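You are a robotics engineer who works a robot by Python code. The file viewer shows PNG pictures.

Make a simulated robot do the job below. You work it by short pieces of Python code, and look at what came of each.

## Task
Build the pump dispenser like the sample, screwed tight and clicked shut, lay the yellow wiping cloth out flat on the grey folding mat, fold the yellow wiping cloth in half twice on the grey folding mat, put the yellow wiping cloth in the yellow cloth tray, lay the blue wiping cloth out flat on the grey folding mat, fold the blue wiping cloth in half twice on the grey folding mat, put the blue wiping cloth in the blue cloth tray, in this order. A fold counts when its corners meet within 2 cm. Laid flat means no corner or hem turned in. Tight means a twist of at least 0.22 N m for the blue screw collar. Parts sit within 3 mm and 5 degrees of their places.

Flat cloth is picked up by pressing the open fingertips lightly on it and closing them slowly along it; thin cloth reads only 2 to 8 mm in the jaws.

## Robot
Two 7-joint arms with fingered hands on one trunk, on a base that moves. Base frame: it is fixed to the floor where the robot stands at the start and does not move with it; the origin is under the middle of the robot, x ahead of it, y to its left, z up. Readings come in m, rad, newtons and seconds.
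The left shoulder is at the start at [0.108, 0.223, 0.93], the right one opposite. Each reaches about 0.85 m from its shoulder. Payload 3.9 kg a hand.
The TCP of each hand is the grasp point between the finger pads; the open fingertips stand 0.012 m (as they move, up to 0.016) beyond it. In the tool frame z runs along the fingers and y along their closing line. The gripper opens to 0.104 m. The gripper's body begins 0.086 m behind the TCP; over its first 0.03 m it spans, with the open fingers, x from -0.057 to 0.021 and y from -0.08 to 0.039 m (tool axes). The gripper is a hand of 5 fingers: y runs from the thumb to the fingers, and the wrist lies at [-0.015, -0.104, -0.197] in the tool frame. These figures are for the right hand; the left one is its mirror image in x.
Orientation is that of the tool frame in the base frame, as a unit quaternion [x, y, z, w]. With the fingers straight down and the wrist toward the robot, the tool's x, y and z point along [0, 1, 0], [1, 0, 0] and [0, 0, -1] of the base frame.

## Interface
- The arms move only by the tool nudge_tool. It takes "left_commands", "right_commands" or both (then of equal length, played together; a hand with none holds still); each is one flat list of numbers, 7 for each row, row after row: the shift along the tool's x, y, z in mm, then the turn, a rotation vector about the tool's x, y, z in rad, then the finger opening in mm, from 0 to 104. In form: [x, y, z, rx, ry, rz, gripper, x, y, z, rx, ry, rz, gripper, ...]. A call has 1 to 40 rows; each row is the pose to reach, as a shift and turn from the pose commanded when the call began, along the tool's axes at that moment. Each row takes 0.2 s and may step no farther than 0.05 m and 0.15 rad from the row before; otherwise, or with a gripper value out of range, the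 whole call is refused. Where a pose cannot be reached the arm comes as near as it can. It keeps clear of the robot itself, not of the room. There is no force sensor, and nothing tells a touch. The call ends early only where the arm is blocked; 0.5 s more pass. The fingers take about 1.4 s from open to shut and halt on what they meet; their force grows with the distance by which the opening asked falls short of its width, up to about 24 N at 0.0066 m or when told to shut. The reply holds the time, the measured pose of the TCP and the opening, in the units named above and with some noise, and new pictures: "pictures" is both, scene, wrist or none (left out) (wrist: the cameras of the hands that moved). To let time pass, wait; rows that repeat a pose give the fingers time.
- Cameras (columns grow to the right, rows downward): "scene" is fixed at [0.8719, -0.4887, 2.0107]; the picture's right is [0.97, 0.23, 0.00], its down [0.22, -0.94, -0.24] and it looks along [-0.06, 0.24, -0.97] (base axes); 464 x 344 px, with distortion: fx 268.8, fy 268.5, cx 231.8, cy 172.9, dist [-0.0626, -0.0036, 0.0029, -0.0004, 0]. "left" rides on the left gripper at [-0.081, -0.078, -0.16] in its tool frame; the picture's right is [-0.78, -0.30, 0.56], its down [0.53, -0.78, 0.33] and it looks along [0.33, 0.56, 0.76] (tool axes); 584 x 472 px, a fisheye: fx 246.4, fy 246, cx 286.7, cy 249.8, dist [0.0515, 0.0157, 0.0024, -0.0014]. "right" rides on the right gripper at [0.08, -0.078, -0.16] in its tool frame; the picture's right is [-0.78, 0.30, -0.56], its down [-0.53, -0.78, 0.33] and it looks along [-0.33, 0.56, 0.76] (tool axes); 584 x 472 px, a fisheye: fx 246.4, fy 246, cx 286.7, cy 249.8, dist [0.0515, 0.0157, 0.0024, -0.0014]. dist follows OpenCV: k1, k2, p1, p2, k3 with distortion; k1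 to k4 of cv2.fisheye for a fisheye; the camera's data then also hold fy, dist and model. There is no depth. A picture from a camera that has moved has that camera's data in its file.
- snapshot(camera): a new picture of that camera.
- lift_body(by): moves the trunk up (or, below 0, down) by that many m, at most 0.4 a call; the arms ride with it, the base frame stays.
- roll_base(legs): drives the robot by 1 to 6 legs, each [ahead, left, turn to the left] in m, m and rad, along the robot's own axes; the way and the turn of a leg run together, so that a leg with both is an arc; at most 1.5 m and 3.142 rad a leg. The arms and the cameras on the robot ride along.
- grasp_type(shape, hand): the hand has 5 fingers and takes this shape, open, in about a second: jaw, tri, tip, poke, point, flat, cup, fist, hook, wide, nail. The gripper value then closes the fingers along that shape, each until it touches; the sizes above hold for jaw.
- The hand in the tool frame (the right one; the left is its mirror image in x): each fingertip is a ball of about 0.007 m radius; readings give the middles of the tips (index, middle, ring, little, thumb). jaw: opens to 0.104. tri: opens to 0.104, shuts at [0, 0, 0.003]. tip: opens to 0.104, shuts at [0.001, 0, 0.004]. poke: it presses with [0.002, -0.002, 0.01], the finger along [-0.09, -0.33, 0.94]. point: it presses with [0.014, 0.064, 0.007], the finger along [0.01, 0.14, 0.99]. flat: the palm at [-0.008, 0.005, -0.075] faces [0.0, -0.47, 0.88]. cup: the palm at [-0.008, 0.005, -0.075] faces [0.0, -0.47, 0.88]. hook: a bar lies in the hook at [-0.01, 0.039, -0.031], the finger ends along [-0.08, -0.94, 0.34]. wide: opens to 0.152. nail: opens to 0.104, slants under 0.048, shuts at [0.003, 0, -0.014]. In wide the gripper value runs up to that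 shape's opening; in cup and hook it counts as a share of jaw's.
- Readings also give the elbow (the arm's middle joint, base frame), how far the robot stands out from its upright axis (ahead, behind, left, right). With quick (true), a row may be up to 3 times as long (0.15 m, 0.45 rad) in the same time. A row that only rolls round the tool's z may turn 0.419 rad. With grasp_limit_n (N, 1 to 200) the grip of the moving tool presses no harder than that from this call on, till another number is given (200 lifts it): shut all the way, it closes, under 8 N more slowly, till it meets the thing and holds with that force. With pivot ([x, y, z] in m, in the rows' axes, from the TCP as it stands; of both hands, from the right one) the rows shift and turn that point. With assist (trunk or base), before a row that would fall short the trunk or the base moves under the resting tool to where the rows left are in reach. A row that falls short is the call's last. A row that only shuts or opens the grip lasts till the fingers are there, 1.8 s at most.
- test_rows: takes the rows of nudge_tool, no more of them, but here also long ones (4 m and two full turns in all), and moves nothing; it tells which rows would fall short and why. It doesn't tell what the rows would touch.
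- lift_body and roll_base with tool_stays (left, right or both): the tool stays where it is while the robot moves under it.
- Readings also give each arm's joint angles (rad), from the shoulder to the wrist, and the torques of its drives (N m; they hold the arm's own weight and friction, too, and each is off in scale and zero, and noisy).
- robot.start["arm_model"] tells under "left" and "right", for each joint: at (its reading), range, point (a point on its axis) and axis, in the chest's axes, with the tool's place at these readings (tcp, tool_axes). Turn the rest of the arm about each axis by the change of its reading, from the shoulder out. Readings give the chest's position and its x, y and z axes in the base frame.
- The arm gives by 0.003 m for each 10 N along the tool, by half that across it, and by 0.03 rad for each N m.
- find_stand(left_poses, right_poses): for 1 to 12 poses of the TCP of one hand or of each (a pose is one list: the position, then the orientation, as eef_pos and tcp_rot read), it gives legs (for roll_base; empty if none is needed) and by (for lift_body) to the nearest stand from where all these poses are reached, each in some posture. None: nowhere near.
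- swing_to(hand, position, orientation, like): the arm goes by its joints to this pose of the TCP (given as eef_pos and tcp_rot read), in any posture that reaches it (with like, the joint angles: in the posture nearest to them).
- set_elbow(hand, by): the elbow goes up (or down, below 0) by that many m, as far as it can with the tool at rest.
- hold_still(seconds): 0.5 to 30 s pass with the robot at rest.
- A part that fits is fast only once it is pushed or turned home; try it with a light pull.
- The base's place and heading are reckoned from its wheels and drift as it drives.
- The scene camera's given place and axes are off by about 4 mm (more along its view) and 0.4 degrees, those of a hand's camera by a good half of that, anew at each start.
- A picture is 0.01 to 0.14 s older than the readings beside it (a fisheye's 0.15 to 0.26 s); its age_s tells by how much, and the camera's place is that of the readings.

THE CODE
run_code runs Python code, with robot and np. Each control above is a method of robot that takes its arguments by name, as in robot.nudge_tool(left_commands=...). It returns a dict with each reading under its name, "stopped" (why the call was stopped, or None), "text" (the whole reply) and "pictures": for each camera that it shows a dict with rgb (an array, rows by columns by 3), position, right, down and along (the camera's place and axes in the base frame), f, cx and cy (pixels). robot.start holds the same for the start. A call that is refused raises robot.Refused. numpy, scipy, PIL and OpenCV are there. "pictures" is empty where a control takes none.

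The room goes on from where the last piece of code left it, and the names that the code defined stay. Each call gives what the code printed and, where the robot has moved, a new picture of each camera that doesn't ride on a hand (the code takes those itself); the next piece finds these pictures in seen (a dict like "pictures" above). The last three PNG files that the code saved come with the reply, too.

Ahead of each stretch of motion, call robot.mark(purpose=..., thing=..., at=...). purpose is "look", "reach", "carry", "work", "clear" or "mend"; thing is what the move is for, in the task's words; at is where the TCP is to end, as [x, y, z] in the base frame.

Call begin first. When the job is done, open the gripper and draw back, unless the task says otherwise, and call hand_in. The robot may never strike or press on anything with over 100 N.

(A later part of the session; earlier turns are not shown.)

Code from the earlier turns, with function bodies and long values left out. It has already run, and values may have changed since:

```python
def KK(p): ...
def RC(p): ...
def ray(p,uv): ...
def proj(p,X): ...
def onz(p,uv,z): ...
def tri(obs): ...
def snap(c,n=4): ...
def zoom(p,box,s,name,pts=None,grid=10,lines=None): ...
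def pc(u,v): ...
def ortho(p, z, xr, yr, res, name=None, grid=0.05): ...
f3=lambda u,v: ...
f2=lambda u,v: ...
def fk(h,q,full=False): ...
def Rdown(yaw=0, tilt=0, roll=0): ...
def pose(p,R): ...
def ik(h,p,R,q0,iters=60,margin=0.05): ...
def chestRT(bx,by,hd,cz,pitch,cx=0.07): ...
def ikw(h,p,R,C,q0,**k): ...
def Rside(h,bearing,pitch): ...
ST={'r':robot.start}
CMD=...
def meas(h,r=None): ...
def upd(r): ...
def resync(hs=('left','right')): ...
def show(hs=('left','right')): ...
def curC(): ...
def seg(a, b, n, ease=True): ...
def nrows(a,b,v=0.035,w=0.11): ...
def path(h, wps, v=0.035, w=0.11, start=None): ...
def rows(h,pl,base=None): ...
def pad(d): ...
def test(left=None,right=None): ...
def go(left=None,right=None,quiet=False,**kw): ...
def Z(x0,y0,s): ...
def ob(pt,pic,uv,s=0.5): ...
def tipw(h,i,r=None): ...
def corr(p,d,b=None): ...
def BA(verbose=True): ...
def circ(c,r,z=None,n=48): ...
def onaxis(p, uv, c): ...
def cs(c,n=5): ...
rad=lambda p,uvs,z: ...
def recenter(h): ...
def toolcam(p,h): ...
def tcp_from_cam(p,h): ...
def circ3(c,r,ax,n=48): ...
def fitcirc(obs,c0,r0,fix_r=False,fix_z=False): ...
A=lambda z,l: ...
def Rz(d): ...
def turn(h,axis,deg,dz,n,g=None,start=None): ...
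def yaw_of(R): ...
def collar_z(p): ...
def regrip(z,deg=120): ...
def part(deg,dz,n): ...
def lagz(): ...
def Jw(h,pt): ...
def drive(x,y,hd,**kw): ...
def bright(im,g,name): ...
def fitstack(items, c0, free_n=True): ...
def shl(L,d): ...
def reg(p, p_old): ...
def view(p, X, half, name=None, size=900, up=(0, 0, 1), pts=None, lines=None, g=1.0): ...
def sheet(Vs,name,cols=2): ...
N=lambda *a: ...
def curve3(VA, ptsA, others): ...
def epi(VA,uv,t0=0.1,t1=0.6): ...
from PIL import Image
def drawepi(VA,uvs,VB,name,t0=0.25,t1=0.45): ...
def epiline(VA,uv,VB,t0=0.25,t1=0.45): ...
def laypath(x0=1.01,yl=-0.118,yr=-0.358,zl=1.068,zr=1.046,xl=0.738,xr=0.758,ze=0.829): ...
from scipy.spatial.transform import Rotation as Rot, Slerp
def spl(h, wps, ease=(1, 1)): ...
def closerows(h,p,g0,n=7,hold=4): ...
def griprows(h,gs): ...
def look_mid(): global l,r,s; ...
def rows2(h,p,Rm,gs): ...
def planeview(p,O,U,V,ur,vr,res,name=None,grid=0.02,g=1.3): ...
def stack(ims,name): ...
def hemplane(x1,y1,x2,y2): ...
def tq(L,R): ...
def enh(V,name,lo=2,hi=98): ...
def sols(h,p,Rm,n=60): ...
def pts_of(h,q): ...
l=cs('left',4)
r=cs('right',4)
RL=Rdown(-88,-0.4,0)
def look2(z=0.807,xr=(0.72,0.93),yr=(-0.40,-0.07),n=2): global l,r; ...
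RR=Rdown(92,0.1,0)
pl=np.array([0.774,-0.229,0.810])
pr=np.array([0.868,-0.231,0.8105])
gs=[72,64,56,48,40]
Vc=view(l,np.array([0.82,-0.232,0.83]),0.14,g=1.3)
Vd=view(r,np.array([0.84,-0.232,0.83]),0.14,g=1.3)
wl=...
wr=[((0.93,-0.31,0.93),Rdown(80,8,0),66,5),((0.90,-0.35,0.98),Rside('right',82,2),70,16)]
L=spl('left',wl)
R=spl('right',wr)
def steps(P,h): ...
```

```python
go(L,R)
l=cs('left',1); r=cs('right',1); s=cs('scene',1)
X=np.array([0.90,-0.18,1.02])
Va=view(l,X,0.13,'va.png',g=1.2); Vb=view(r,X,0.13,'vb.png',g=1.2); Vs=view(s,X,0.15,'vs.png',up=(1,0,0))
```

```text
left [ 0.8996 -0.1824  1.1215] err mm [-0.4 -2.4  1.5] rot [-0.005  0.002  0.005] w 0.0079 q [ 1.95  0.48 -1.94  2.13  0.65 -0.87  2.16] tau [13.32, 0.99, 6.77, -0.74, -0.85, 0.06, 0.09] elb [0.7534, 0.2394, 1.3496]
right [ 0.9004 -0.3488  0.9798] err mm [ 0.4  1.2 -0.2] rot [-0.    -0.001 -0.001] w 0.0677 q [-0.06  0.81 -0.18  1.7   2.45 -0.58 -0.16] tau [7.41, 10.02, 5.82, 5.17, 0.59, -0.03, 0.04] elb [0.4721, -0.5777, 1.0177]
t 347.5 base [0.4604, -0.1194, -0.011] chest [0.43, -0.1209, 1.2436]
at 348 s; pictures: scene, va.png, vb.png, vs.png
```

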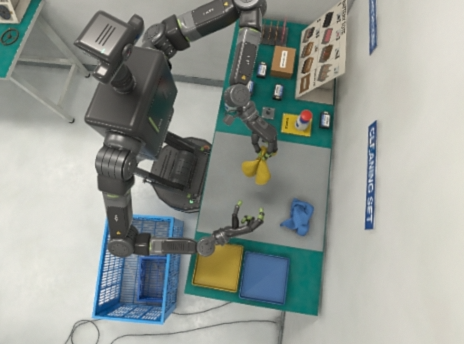

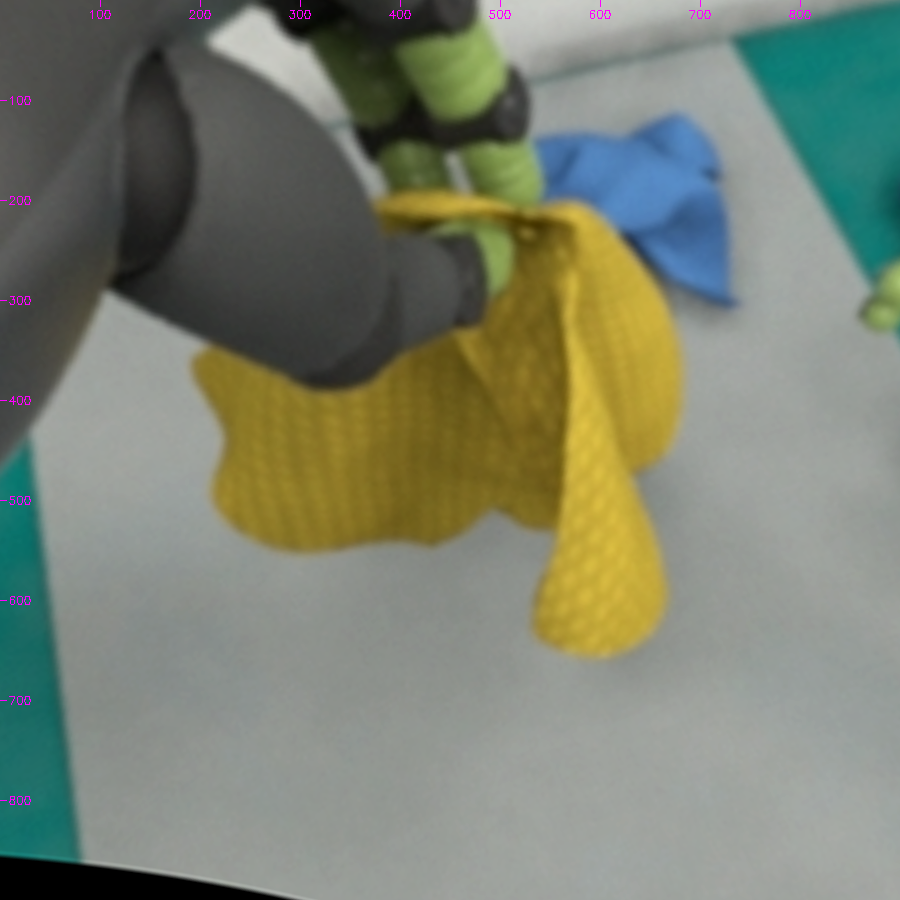

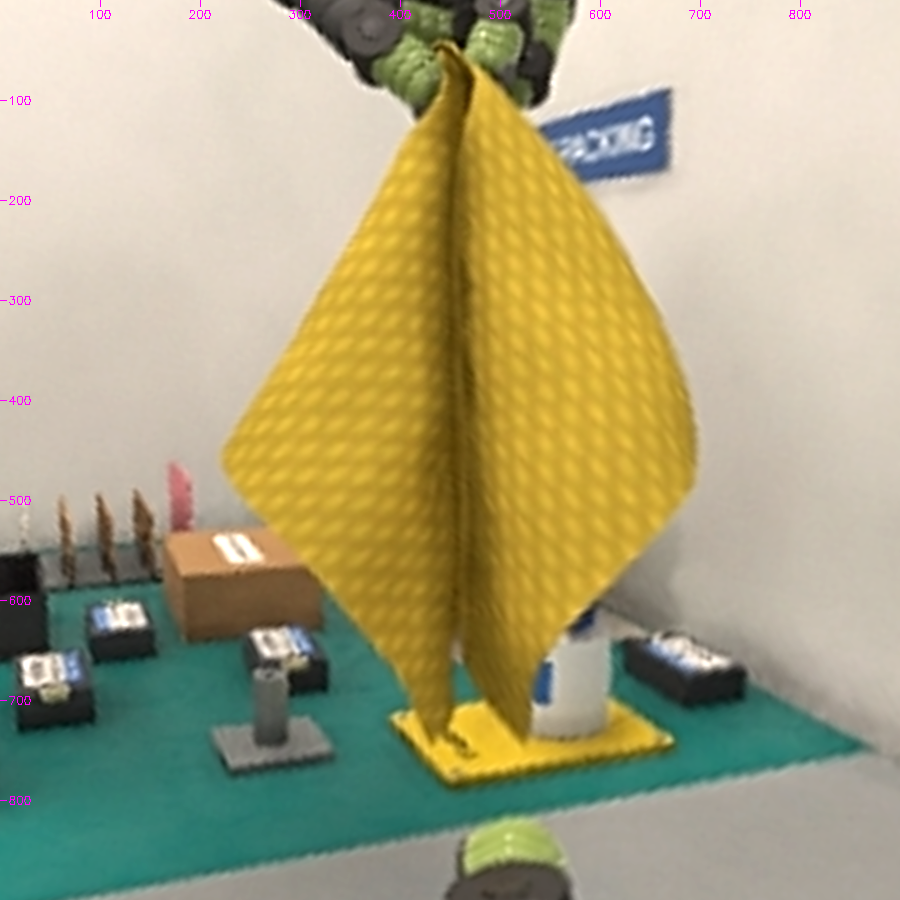

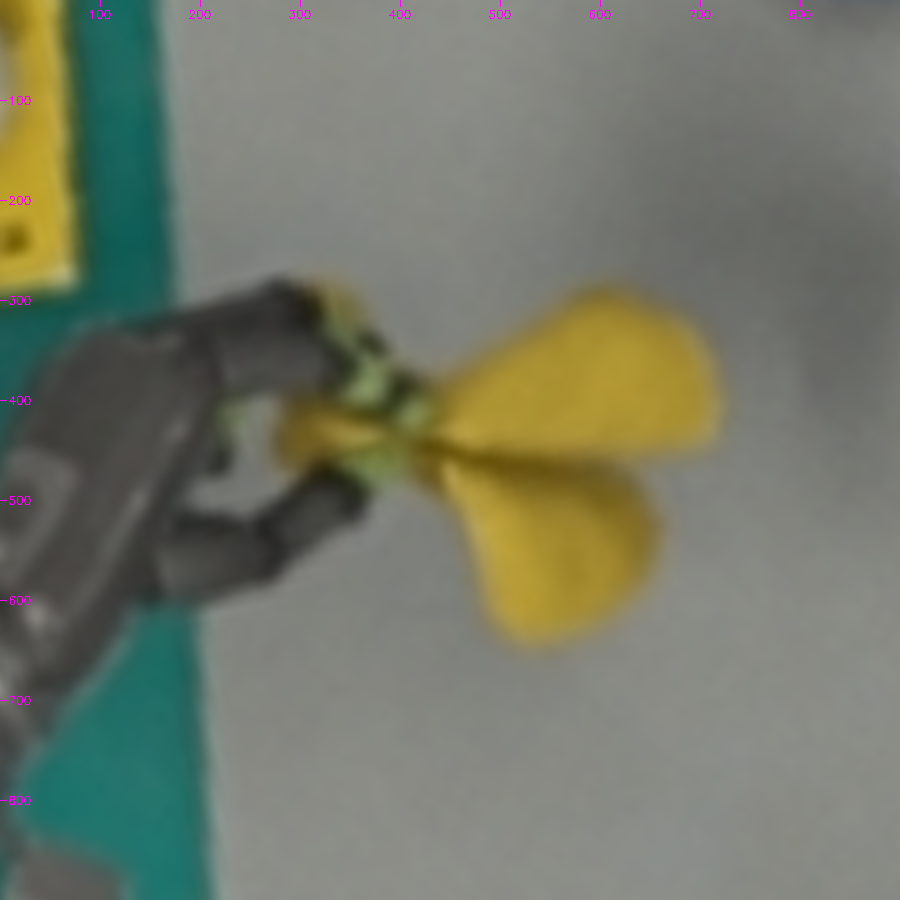

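```python
l=cs('left',4); r=cs('right',4); s=cs('scene',6)
X=np.array([0.90,-0.20,1.02])
Va=view(l,X,0.11,'va.png',g=1.2); Vb=view(r,X,0.11,g=1.2); Vs=view(s,X,0.11,'vs.png',up=(1,0,0))
print(Va['position'],Vb['position'],Vs['position'])
Image.fromarray(Vb['rgb'].astype(np.uint8)).save('vb.png')
```

```text
[ 0.785  -0.1554  1.2741] [ 0.8005 -0.4943  1.0669] [ 0.8712 -0.4899  2.008 ]
at 348 s; pictures: va.png, vs.png, vb.png
```

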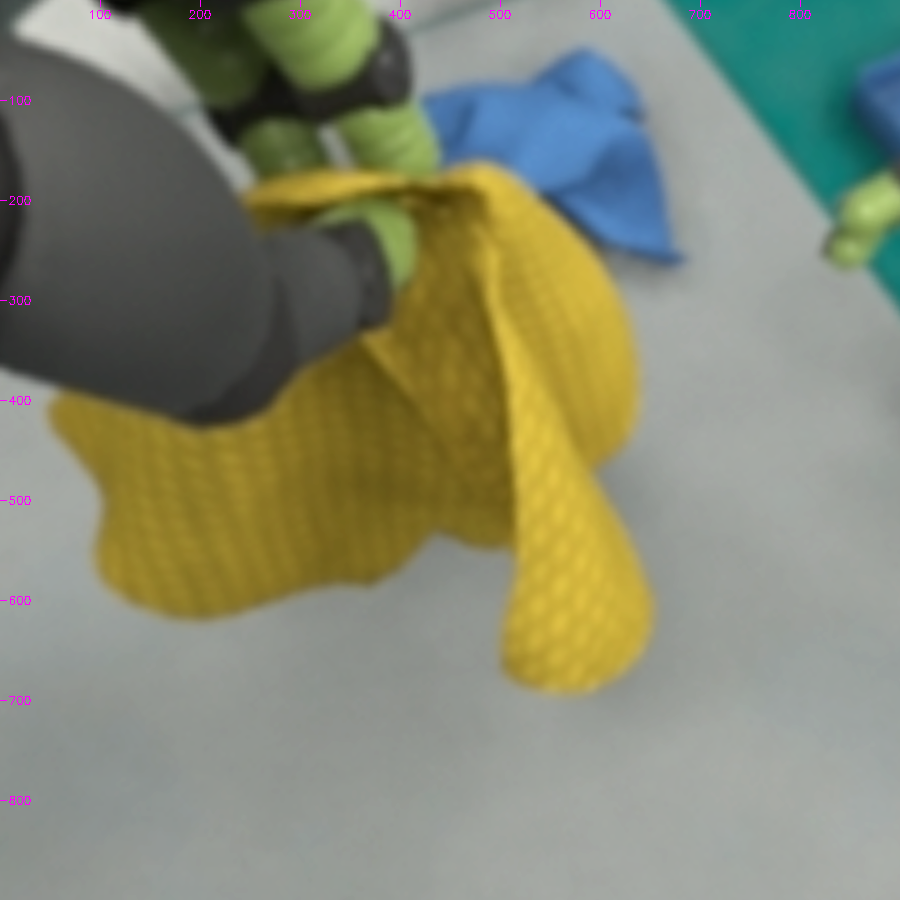

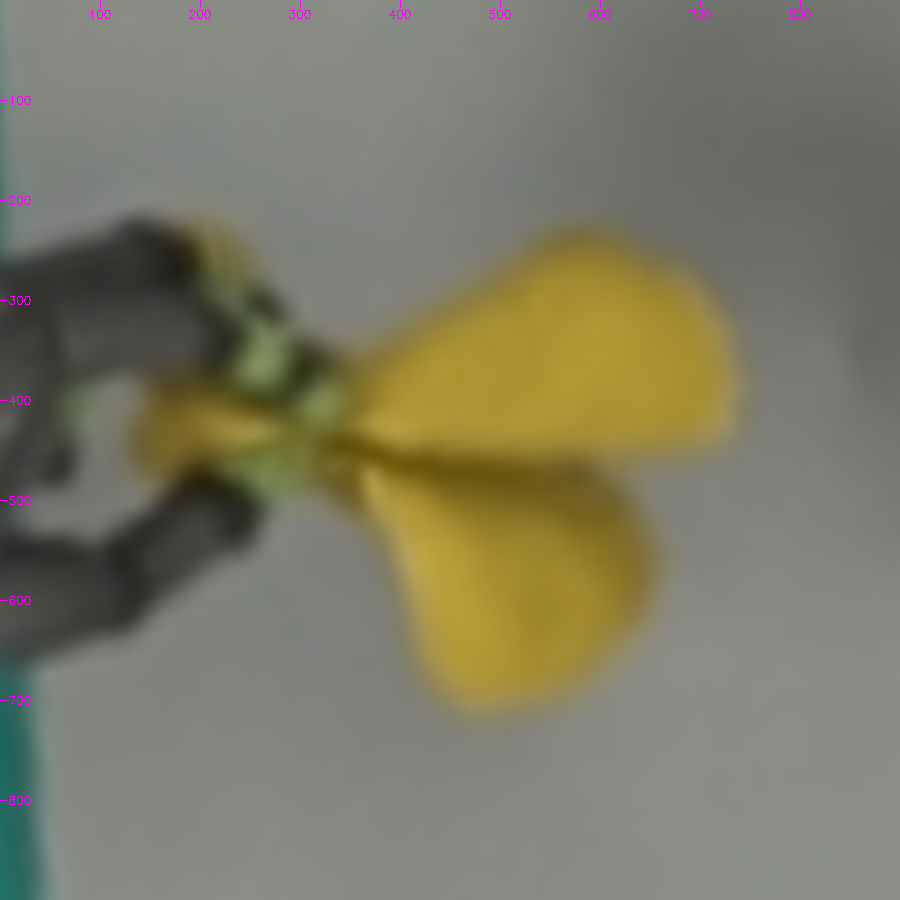

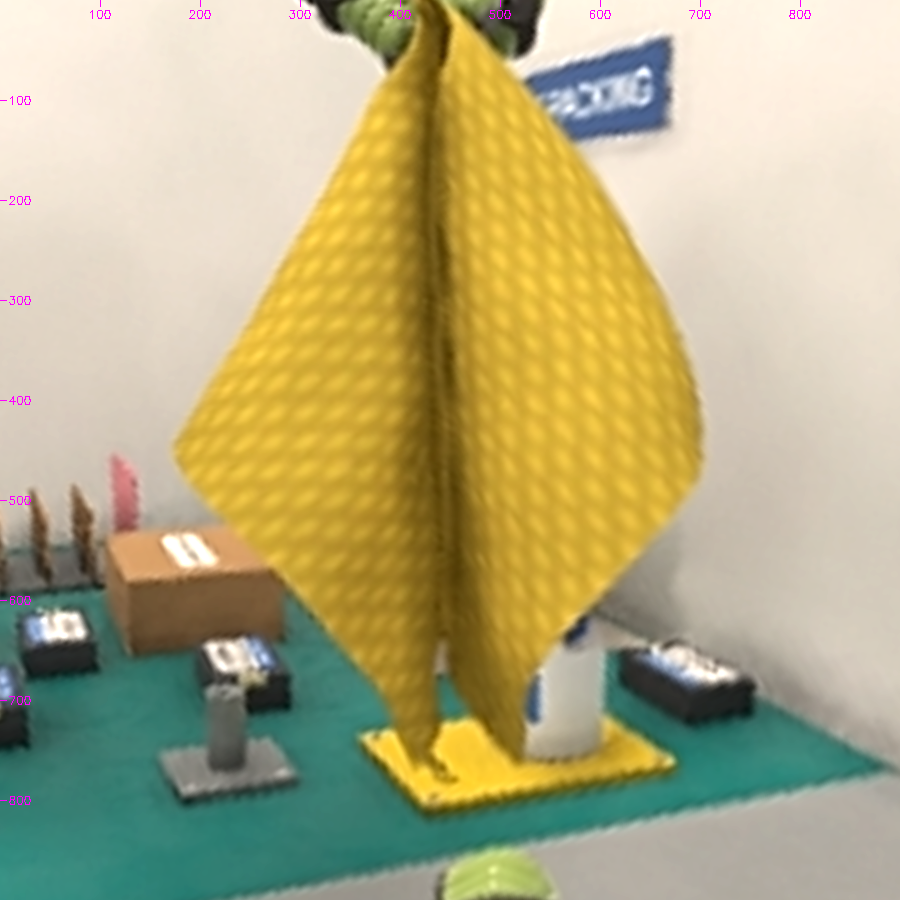

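```python
nb=[(175,448),(230,520),(290,590),(350,660),(395,715),(420,765)]
fb=[(690,380),(703,440),(698,485),(640,550),(570,620),(535,665),(522,755)]
cn=curve3(Vs,[(430,670),(480,715),(520,708),(570,682),(620,635),(655,575),(645,525),(600,475)],[(Vb,nb)])
cf=curve3(Vs,[(540,250),(585,230),(640,245),(700,280),(732,340),(742,400),(730,440),(680,455)],[(Vb,fb)])
ap=tri([(Va,(470,180)),(Vb,(440,5))])[0]; print('apex',ap, meas('left')[0])
for c in (cn,cf):
    for p in c: print(np.round(p,4), round(np.linalg.norm(p[:3]-ap),4))
    print()
print(curve3(Va,[(502,660),(530,688),(575,693),(625,670),(655,610)],[(Vb,nb)]))
```

```text
apex [ 0.897  -0.2023  1.1241] [ 0.8996 -0.1824  1.1215]
[ 0.8543 -0.2898  1.3379  0.6132] 0.2349
[ 0.8468 -0.2978  1.3358  0.6276] 0.2376
[ 0.848  -0.3042  1.334   0.6343] 0.2384
[ 0.8523 -0.3122  1.3317  0.6415] 0.2391
[ 0.8601 -0.3202  1.3295  0.6479] 0.2396
[ 0.87   -0.3258  1.328   0.6512] 0.2399
[ 0.8783 -0.3242  1.3284  0.6444] 0.2386
[ 0.8866 -0.317   1.3303  0.6304] 0.2362

[ 0.9239 -0.3079  1.3346  0.5793] 0.237
[ 0.9272 -0.3151  1.333   0.5884] 0.2393
[ 0.9247 -0.3239  1.3305  0.6008] 0.2412
[ 0.9189 -0.3335  1.3278  0.6172] 0.2433
[ 0.9089 -0.3385  1.3261  0.6285] 0.2439
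[ 0.899  -0.34    1.3253  0.6351] 0.2438
[ 0.8924 -0.338   1.3255  0.6342] 0.2429
[ 0.8899 -0.3299  1.3273  0.6196] 0.24

[[ 0.8521 -0.195   0.9984  0.0002]
 [ 0.8397 -0.196   1.0155  0.0002]
 [ 0.8333 -0.2034  1.0242  0.0002]
 [ 0.8343 -0.2161  1.0225  0.0002]
 [ 0.8492 -0.2341  1.0025  0.0002]]
at 348 s; pictures: none, as the robot has not moved
```

```python
def d2poly(q,poly):
    poly=np.array(poly,float); a=poly[:-1]; b=poly[1:]; ab=b-a
    t=np.clip(((q-a)*ab).sum(1)/(ab*ab).sum(1),0,1); return np.linalg.norm(a+ab*t[:,None]-q,axis=1).min()
def oncurve(VA,uv,VB,poly,zr):
    zs=np.linspace(zr[0],zr[1],400); o=np.array(VA['position']); d=np.array(ray(VA,uv)).ravel()
    P=o+d*((zs-o[2])/d[2])[:,None]; U=np.array(proj(VB,P)).reshape(len(zs),-1)[:,:2]
    ds=np.array([d2poly(u,poly) for u in U]); k=ds.argmin(); return P[k],ds[k]
for nm,pts,poly in [('near',[(430,670),(480,715),(520,708),(570,682),(620,635),(655,575),(645,525),(600,475)],nb),('far',[(540,250),(585,230),(640,245),(700,280),(732,340),(742,400),(730,440),(680,455)],fb)]:
    for uv in pts:
        p,e=oncurve(Vs,uv,Vb,poly,(0.92,1.08)); print(nm,uv,np.round(p,3),round(e,1),round(np.linalg.norm(p-ap),3))
```

```text
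near (430, 670) [ 0.846 -0.191  1.006] 0.4 0.129
near (480, 715) [ 0.835 -0.208  1.021] 0.5 0.12
near (520, 708) [ 0.837 -0.217  1.019] 0.0 0.122
near (570, 682) [ 0.843 -0.228  1.01 ] 0.2 0.129
near (620, 635) [ 0.855 -0.236  0.995] 0.5 0.14
near (655, 575) [ 0.869 -0.241  0.976] 0.2 0.156
near (645, 525) [ 0.882 -0.233  0.954] 2.0 0.173
near (600, 475) [ 0.895 -0.219  0.946] 37.1 0.178
far (540, 250) [ 0.95  -0.218  1.003] 0.1 0.133
far (585, 230) [ 0.953 -0.235  1.025] 12.0 0.119
far (640, 245) [ 0.949 -0.249  1.026] 28.9 0.12
far (700, 280) [ 0.94  -0.265  1.029] 30.6 0.122
far (732, 340) [ 0.925 -0.275  1.039] 0.0 0.115
far (742, 400) [ 0.912 -0.27   1.005] 0.3 0.137
far (730, 440) [ 0.903 -0.264  0.993] 0.5 0.145
far (680, 455) [ 0.9   -0.243  0.958] 9.1 0.171
at 348 s; pictures: none, as the robot has not moved
```

```python
robot.mark(purpose='mend',thing='yellow wiping cloth (straighten the first fold)',at=[0.90,-0.25,1.02])
wl=[((0.885,-0.175,1.12),Rdown(-80,4,-26),0,12)]
wr=[((0.885,-0.325,1.0),Rside('right',85,-5),50,12)]
L=spl('left',wl); R=spl('right',wr); print(steps(L,'left'),tq(L,R))
go(L,R)
l=cs('left',2); r=cs('right',2); s=cs('scene',3)
X=np.array([0.88,-0.21,1.02])
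Va=view(l,X,0.11,'va.png',g=1.2); Vb=view(r,X,0.11,'vb.png',g=1.2); Vs=view(s,X,0.11,'vs.png',up=(1,0,0))
```

```text
(np.float64(0.0017659710312862321), 0.10482193347536106) every row is in reach
left [ 0.8859 -0.1776  1.121 ] err mm [ 0.9 -2.6  1. ] rot [-0.007  0.006  0.001] w 0.0079 q [ 2.15  0.15 -2.42  1.36  0.22  0.95  2.1 ] tau [16.18, 2.01, 4.78, -3.27, 0.84, 0.23, 0.03] elb [0.7543, 0.1375, 1.4061]
right [ 0.8856 -0.3229  1.0003] err mm [0.6 2.1 0.3] rot [ 0.001 -0.     0.003] w 0.0502 q [-0.08  0.74 -0.14  1.75  2.45 -0.63 -0.12] tau [6.79, 9.04, 5.37, 5.76, 0.6, -0.12, 0.02] elb [0.4657, -0.5588, 0.9966]
t 350.8 base [0.4604, -0.1194, -0.011] chest [0.4314, -0.1218, 1.2436]
at 351 s; pictures: scene, va.png, vb.png, vs.png
```

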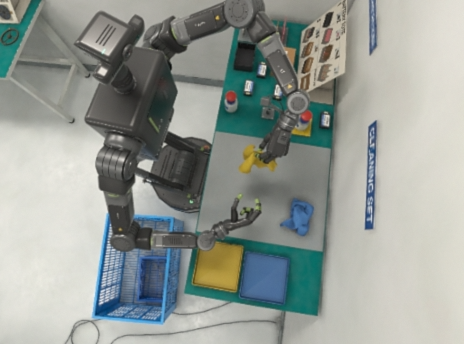

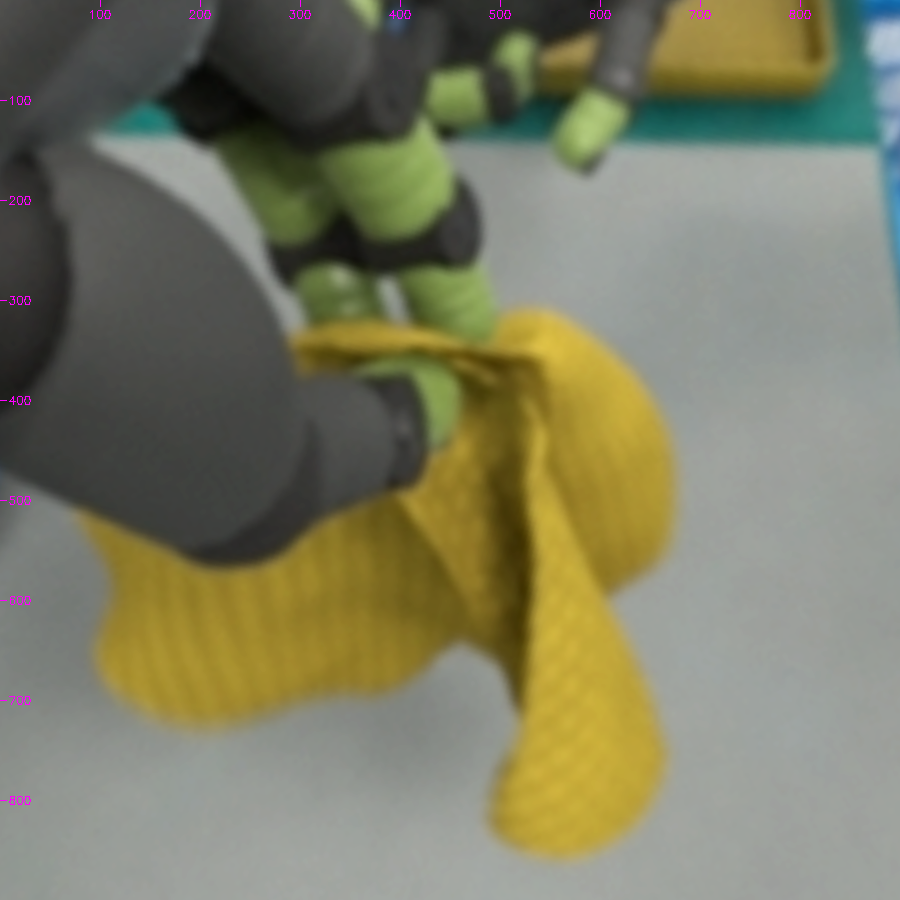

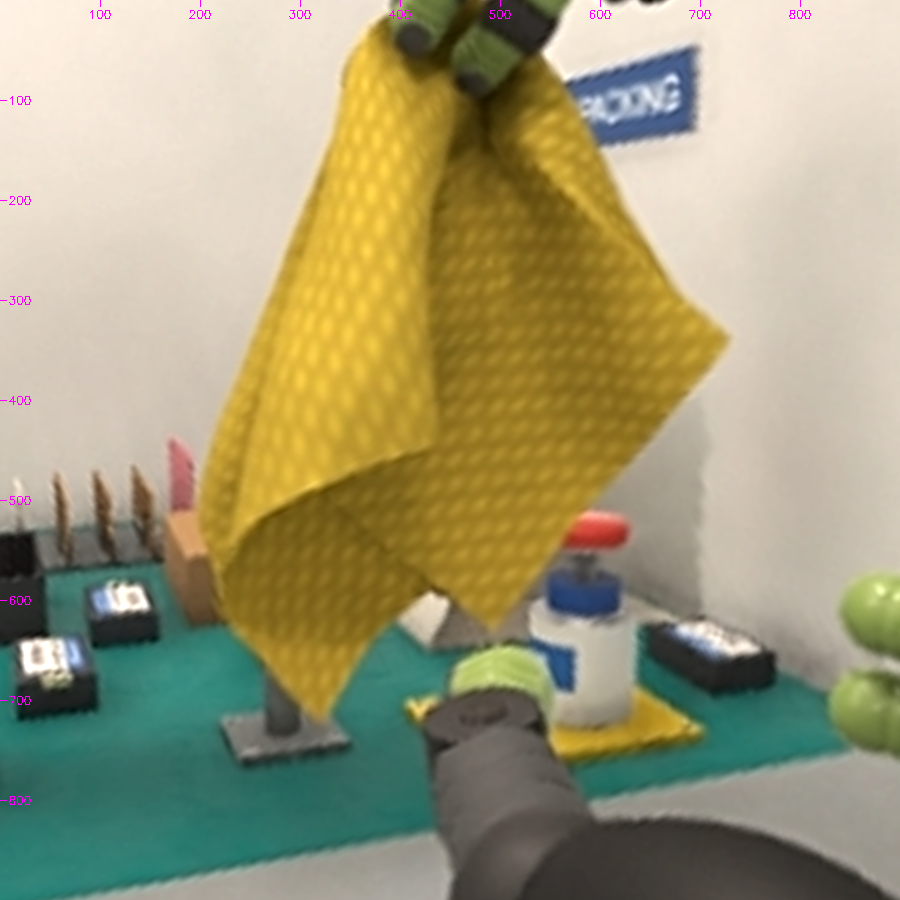

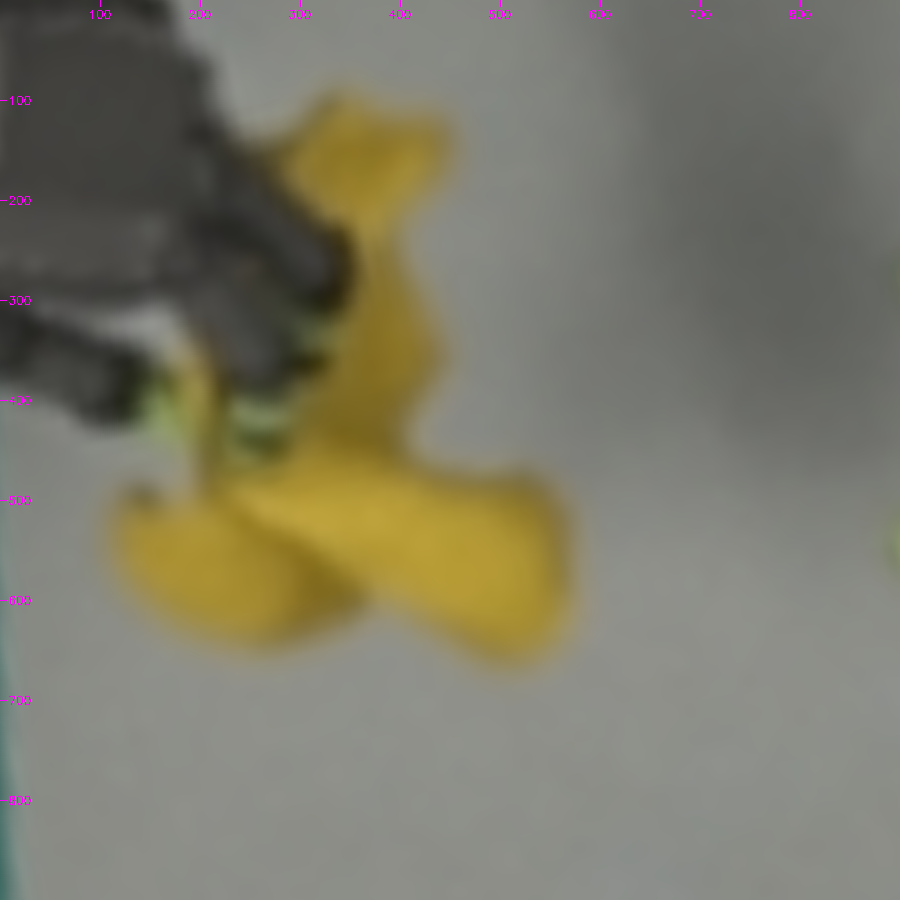

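```python
hb=[(322,720),(270,665),(220,600),(225,565),(240,535),(300,490),(370,462),(435,445)]
print('outer corner',tri([(Vb,(497,632)),(Vs,(445,350))]))
print('spine end',tri([(Vb,(730,340)),(Vs,(445,125))]))
print('bend',tri([(Vb,(435,445)),(Vs,(525,470))]),tri([(Vb,(435,445)),(Va,(520,312))]))
ap=tri([(Va,(540,345)),(Vb,(375,25))])[0]; print('ap',ap)
for uv in [(520,312),(570,322),(620,365),(660,430),(678,490),(668,555),(612,595)]:
    p,e=oncurve(Va,uv,Vb,hb,(0.93,1.07)); print('Va',uv,np.round(p,3),round(e,1),round(np.linalg.norm(p-ap),3))
for uv in [(525,470),(562,505),(575,560),(570,610),(545,655),(510,668)]:
    p,e=oncurve(Vs,uv,Vb,hb,(0.93,1.07)); print('Vs',uv,np.round(p,3),round(e,1),round(np.linalg.norm(p-ap),3))
```

```text
outer corner (array([ 0.9029, -0.1918,  0.9655]), [array([13.3,  1.2]), array([-5.2, 13.1])])
spine end (array([ 0.9556, -0.2149,  1.0454]), [array([7.6, 0.6]), array([-4.1,  6.9])])
bend (array([ 0.8728, -0.2294,  1.0244]), [array([10.5,  0.8]), array([-3. ,  9.3])]) (array([ 0.8655, -0.2459,  1.0275]), [array([ 0.7, -0.1]), array([0.5, 0.2])])
ap [ 0.8658 -0.1847  1.1227]
Va (520, 312) [ 0.866 -0.246  1.028] 1.4 0.113
Va (570, 322) [ 0.853 -0.246  1.025] 0.6 0.116
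Va (620, 365) [ 0.839 -0.238  1.018] 0.0 0.12
Va (660, 430) [ 0.827 -0.226  1.007] 0.4 0.129
Va (678, 490) [ 0.819 -0.217  0.99 ] 14.2 0.145
Va (668, 555) [ 0.821 -0.2    0.985] 14.5 0.146
Va (612, 595) [ 0.834 -0.193  0.969] 0.0 0.157
Vs (525, 470) [ 0.875 -0.23   1.024] 21.0 0.109
Vs (562, 505) [ 0.867 -0.24   1.026] 0.7 0.111
Vs (575, 560) [ 0.853 -0.243  1.024] 0.6 0.115
Vs (570, 610) [ 0.84  -0.227  0.967] 0.2 0.164
Vs (545, 655) [ 0.83  -0.231  1.01 ] 0.3 0.127
Vs (510, 668) [ 0.826 -0.221  1.003] 0.3 0.131
at 351 s; pictures: none, as the robot has not moved
```

```python
Rg=Rside('right',88,22); P=np.array([0.849,-0.224,1.030]); tg=P-0.003*Rg[:,2]
R=spl('right',[(tg-0.045*Rg[:,2],Rg,62,5),(tg,Rg,62,4)]); print(tq(None,R))
go(None,R)
l=cs('left',2); r=cs('right',2); s=cs('scene',3)
Va=view(l,P,0.07,'va.png',g=1.2); Vb=view(r,P,0.07,'vb.png',g=1.2); Vs=view(s,P,0.09,'vs.png',up=(1,0,0))
```

```text
every row is in reach
right [ 0.8496 -0.2263  1.0303] err mm [ 0.7  0.5 -0.8] rot [0.002 0.    0.004] w 0.0605 q [ 0.21  1.03 -0.55  2.22  1.07 -0.4   1.23] tau [7.29, 7.61, 6.62, 4.04, -0.03, 1.13, 0.07] elb [0.5186, -0.6202, 1.0782]
t 354.1 base [0.4604, -0.1194, -0.011] chest [0.4314, -0.1209, 1.2438]
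at 354 s; pictures: scene, va.png, vb.png, vs.png
```

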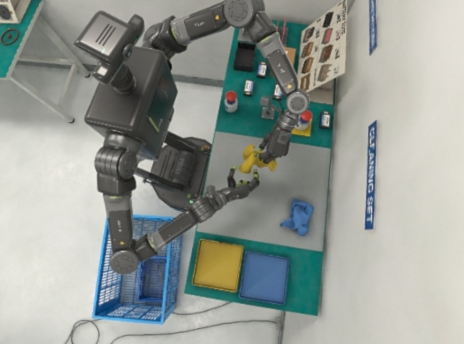

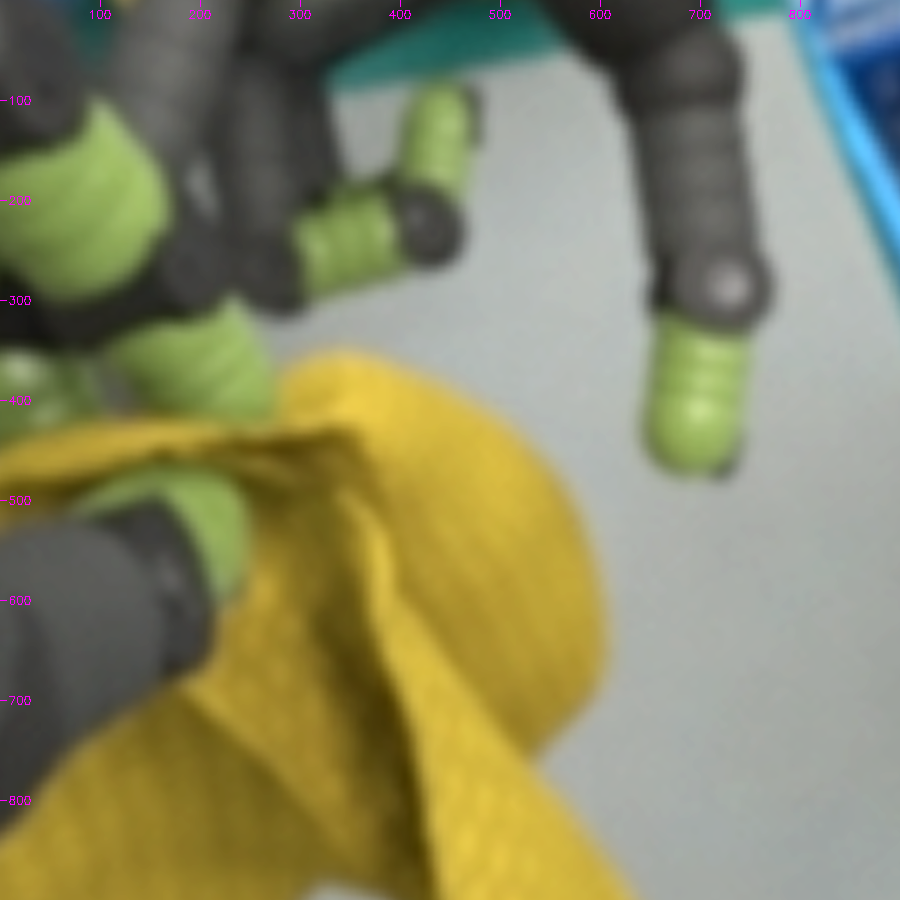

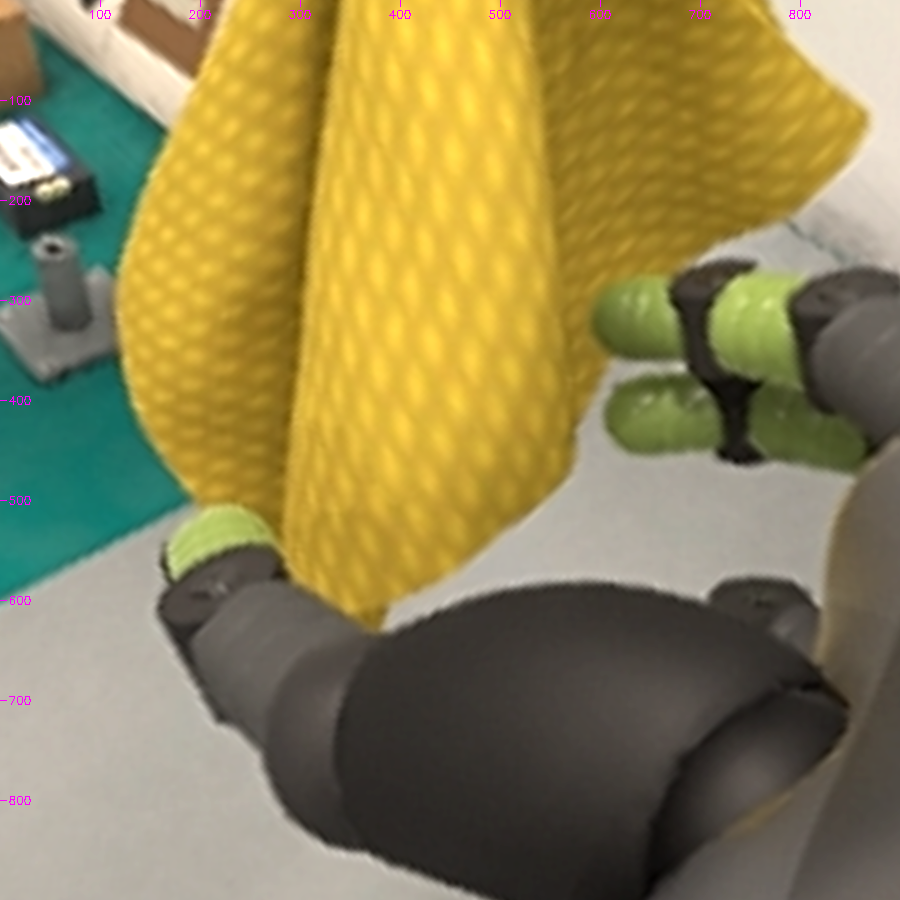

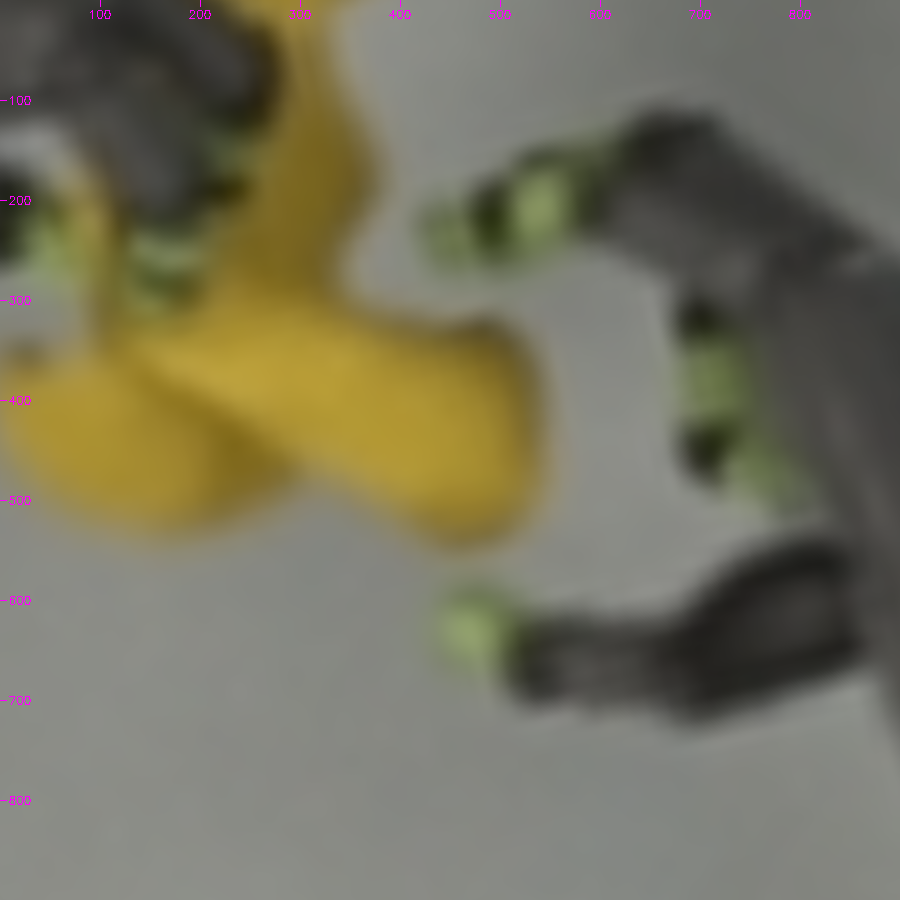

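```python
tg2=tg+0.004*Rg[:,2]
go(None,rows2('right',tg2,Rg,[62,0,0,0,0]),grasp_limit_n=8)
print(ST['r']['right_fingertips'])
l=cs('left',2); r=cs('right',2); s=cs('scene',3)
Va=view(l,P,0.07,'va.png',g=1.2); Vb=view(r,P,0.07,'vb.png',g=1.2); Vs=view(s,P,0.09,'vs.png',up=(1,0,0))
```

```text
right [ 0.8501 -0.223   1.0298] err mm [1.1 0.1 0.2] rot [0.003 0.001 0.003] w 0.0005 q [ 0.21  1.01 -0.55  2.22  1.05 -0.41  1.24] tau [7.88, 8.03, 6.13, 4.27, 0.07, 1.21, 0.03] elb [0.5201, -0.6171, 1.0722]
t 356.9 base [0.4604, -0.1194, -0.011] chest [0.4314, -0.1209, 1.2438]
[[0.0093, 0.0072, 0.0041], [-0.0085, 0.003, 0.0042], [-0.0251, -0.0074, -0.0558], [-0.0357, -0.0085, -0.0621], [0.0002, -0.0104, 0.0027]]
at 358 s; pictures: scene, va.png, vb.png, vs.png
```

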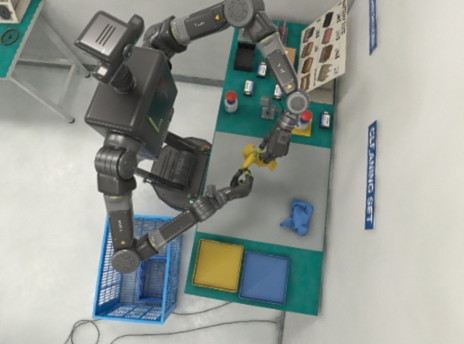

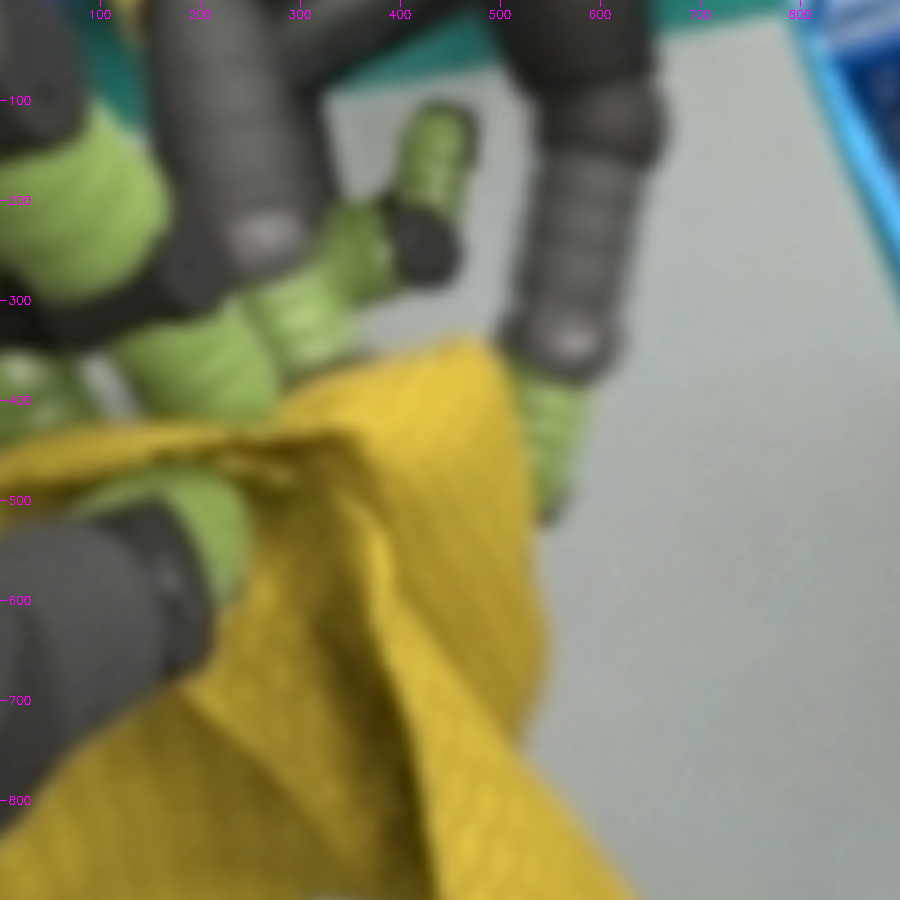

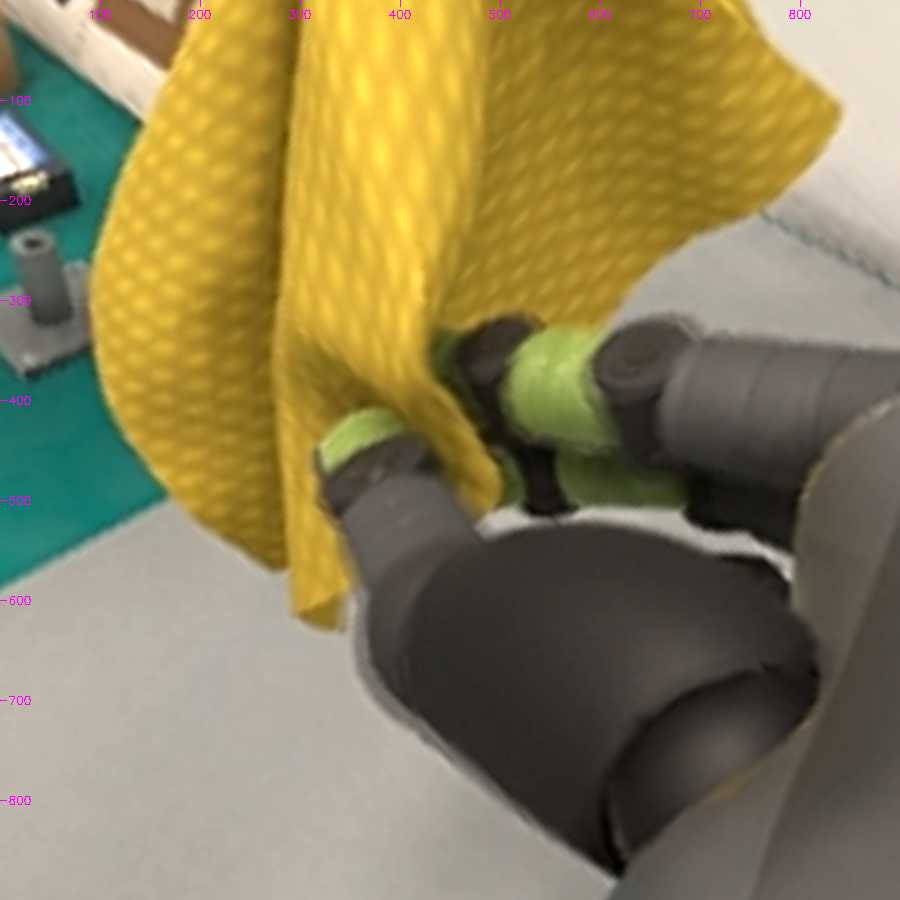

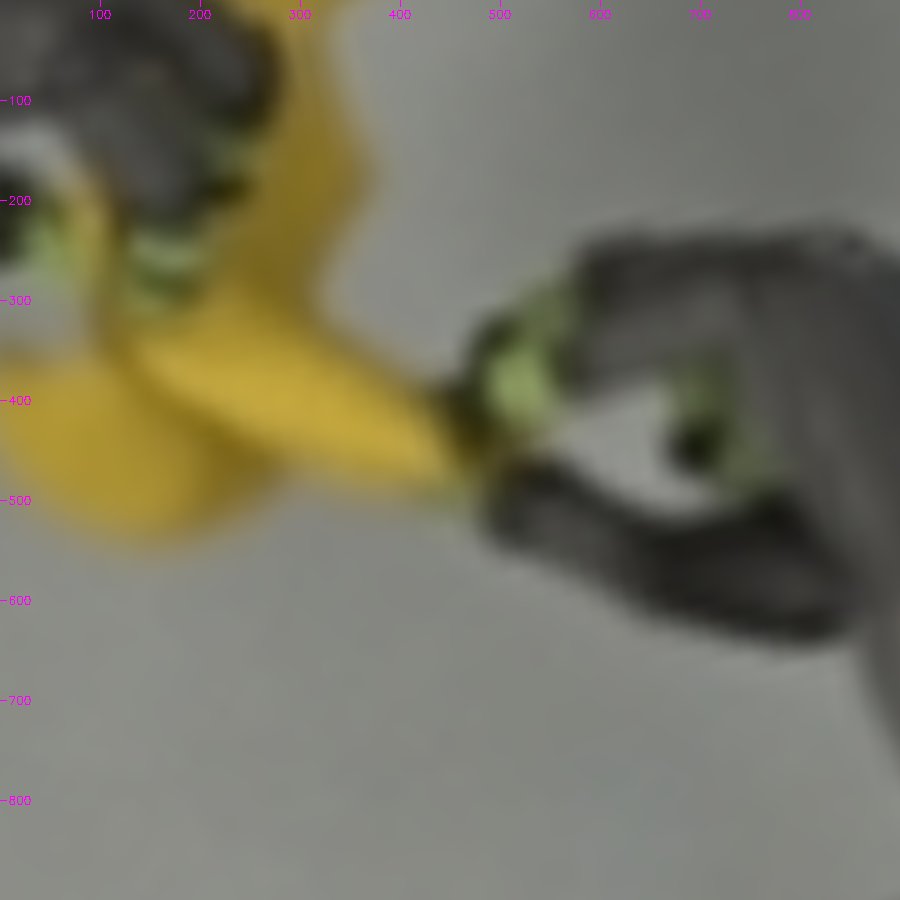

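```python
wl=[((0.885,-0.165,1.215),Rdown(-78,4,-26),0,6),(None,None,40,1),((0.885,-0.155,1.245),None,40,3),((0.885,-0.06,1.20),Rdown(-65,15,-28),45,5),((0.88,-0.06,1.0),Rside('left',-85,18),55,13)]
wr=[((0.853,-0.235,1.15),Rside('right',88,28),0,6),(None,None,0,1),(None,None,0,3),((0.865,-0.235,1.19),Rside('right',85,40),0,5),((0.88,-0.225,1.265),Rdown(0,20,35),0,13)]
L=spl('left',wl); R=spl('right',wr); print(steps(L,'left'),steps(R,'right'),tq(L,R))
```

```text
(np.float64(0.028887226635762868), 0.10376106196173063) (np.float64(0.027575733932030548), 0.04317241523230271) every row is in reach
at 360 s; pictures: scene
```

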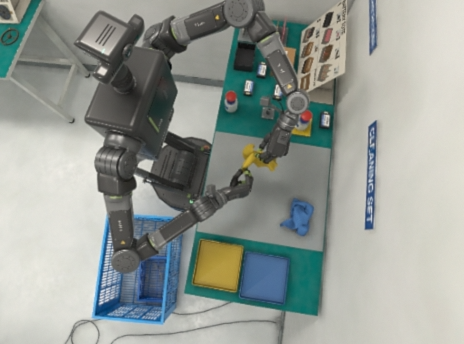

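```python
go(L,R)
l=cs('left',1); r=cs('right',1); s=cs('scene',1)
X=np.array([0.88,-0.21,1.10])
Va=view(l,X,0.2,'va.png',g=1.2); Vb=view(r,X,0.14,'vb.png',g=1.2); Vs=view(s,X,0.17,'vs.png',up=(1,0,0))
```

```text
left [ 0.8798 -0.0628  1.    ] err mm [-0.2 -2.8  0. ] rot [-0.004  0.003  0.001] w 0.054 q [ 0.54  0.97 -1.04  2.1   0.15 -0.26  2.19] tau [8.41, 5.64, 6.24, 4.89, -0.36, 0.84, 0.01] elb [0.5834, 0.3652, 1.079]
right [ 0.8805 -0.2248  1.2654] err mm [0.5 0.2 0.4] rot [0.002 0.    0.001] w 0.0 q [ 1.23  0.85 -0.62  2.32  1.06 -1.38  1.34] tau [11.86, 3.3, 5.95, -0.73, -0.65, 0.94, 0.02] elb [0.6842, -0.584, 1.1841]
t 369.2 base [0.4604, -0.1194, -0.011] chest [0.4303, -0.1194, 1.2435]
at 370 s; pictures: scene, va.png, vb.png, vs.png
```

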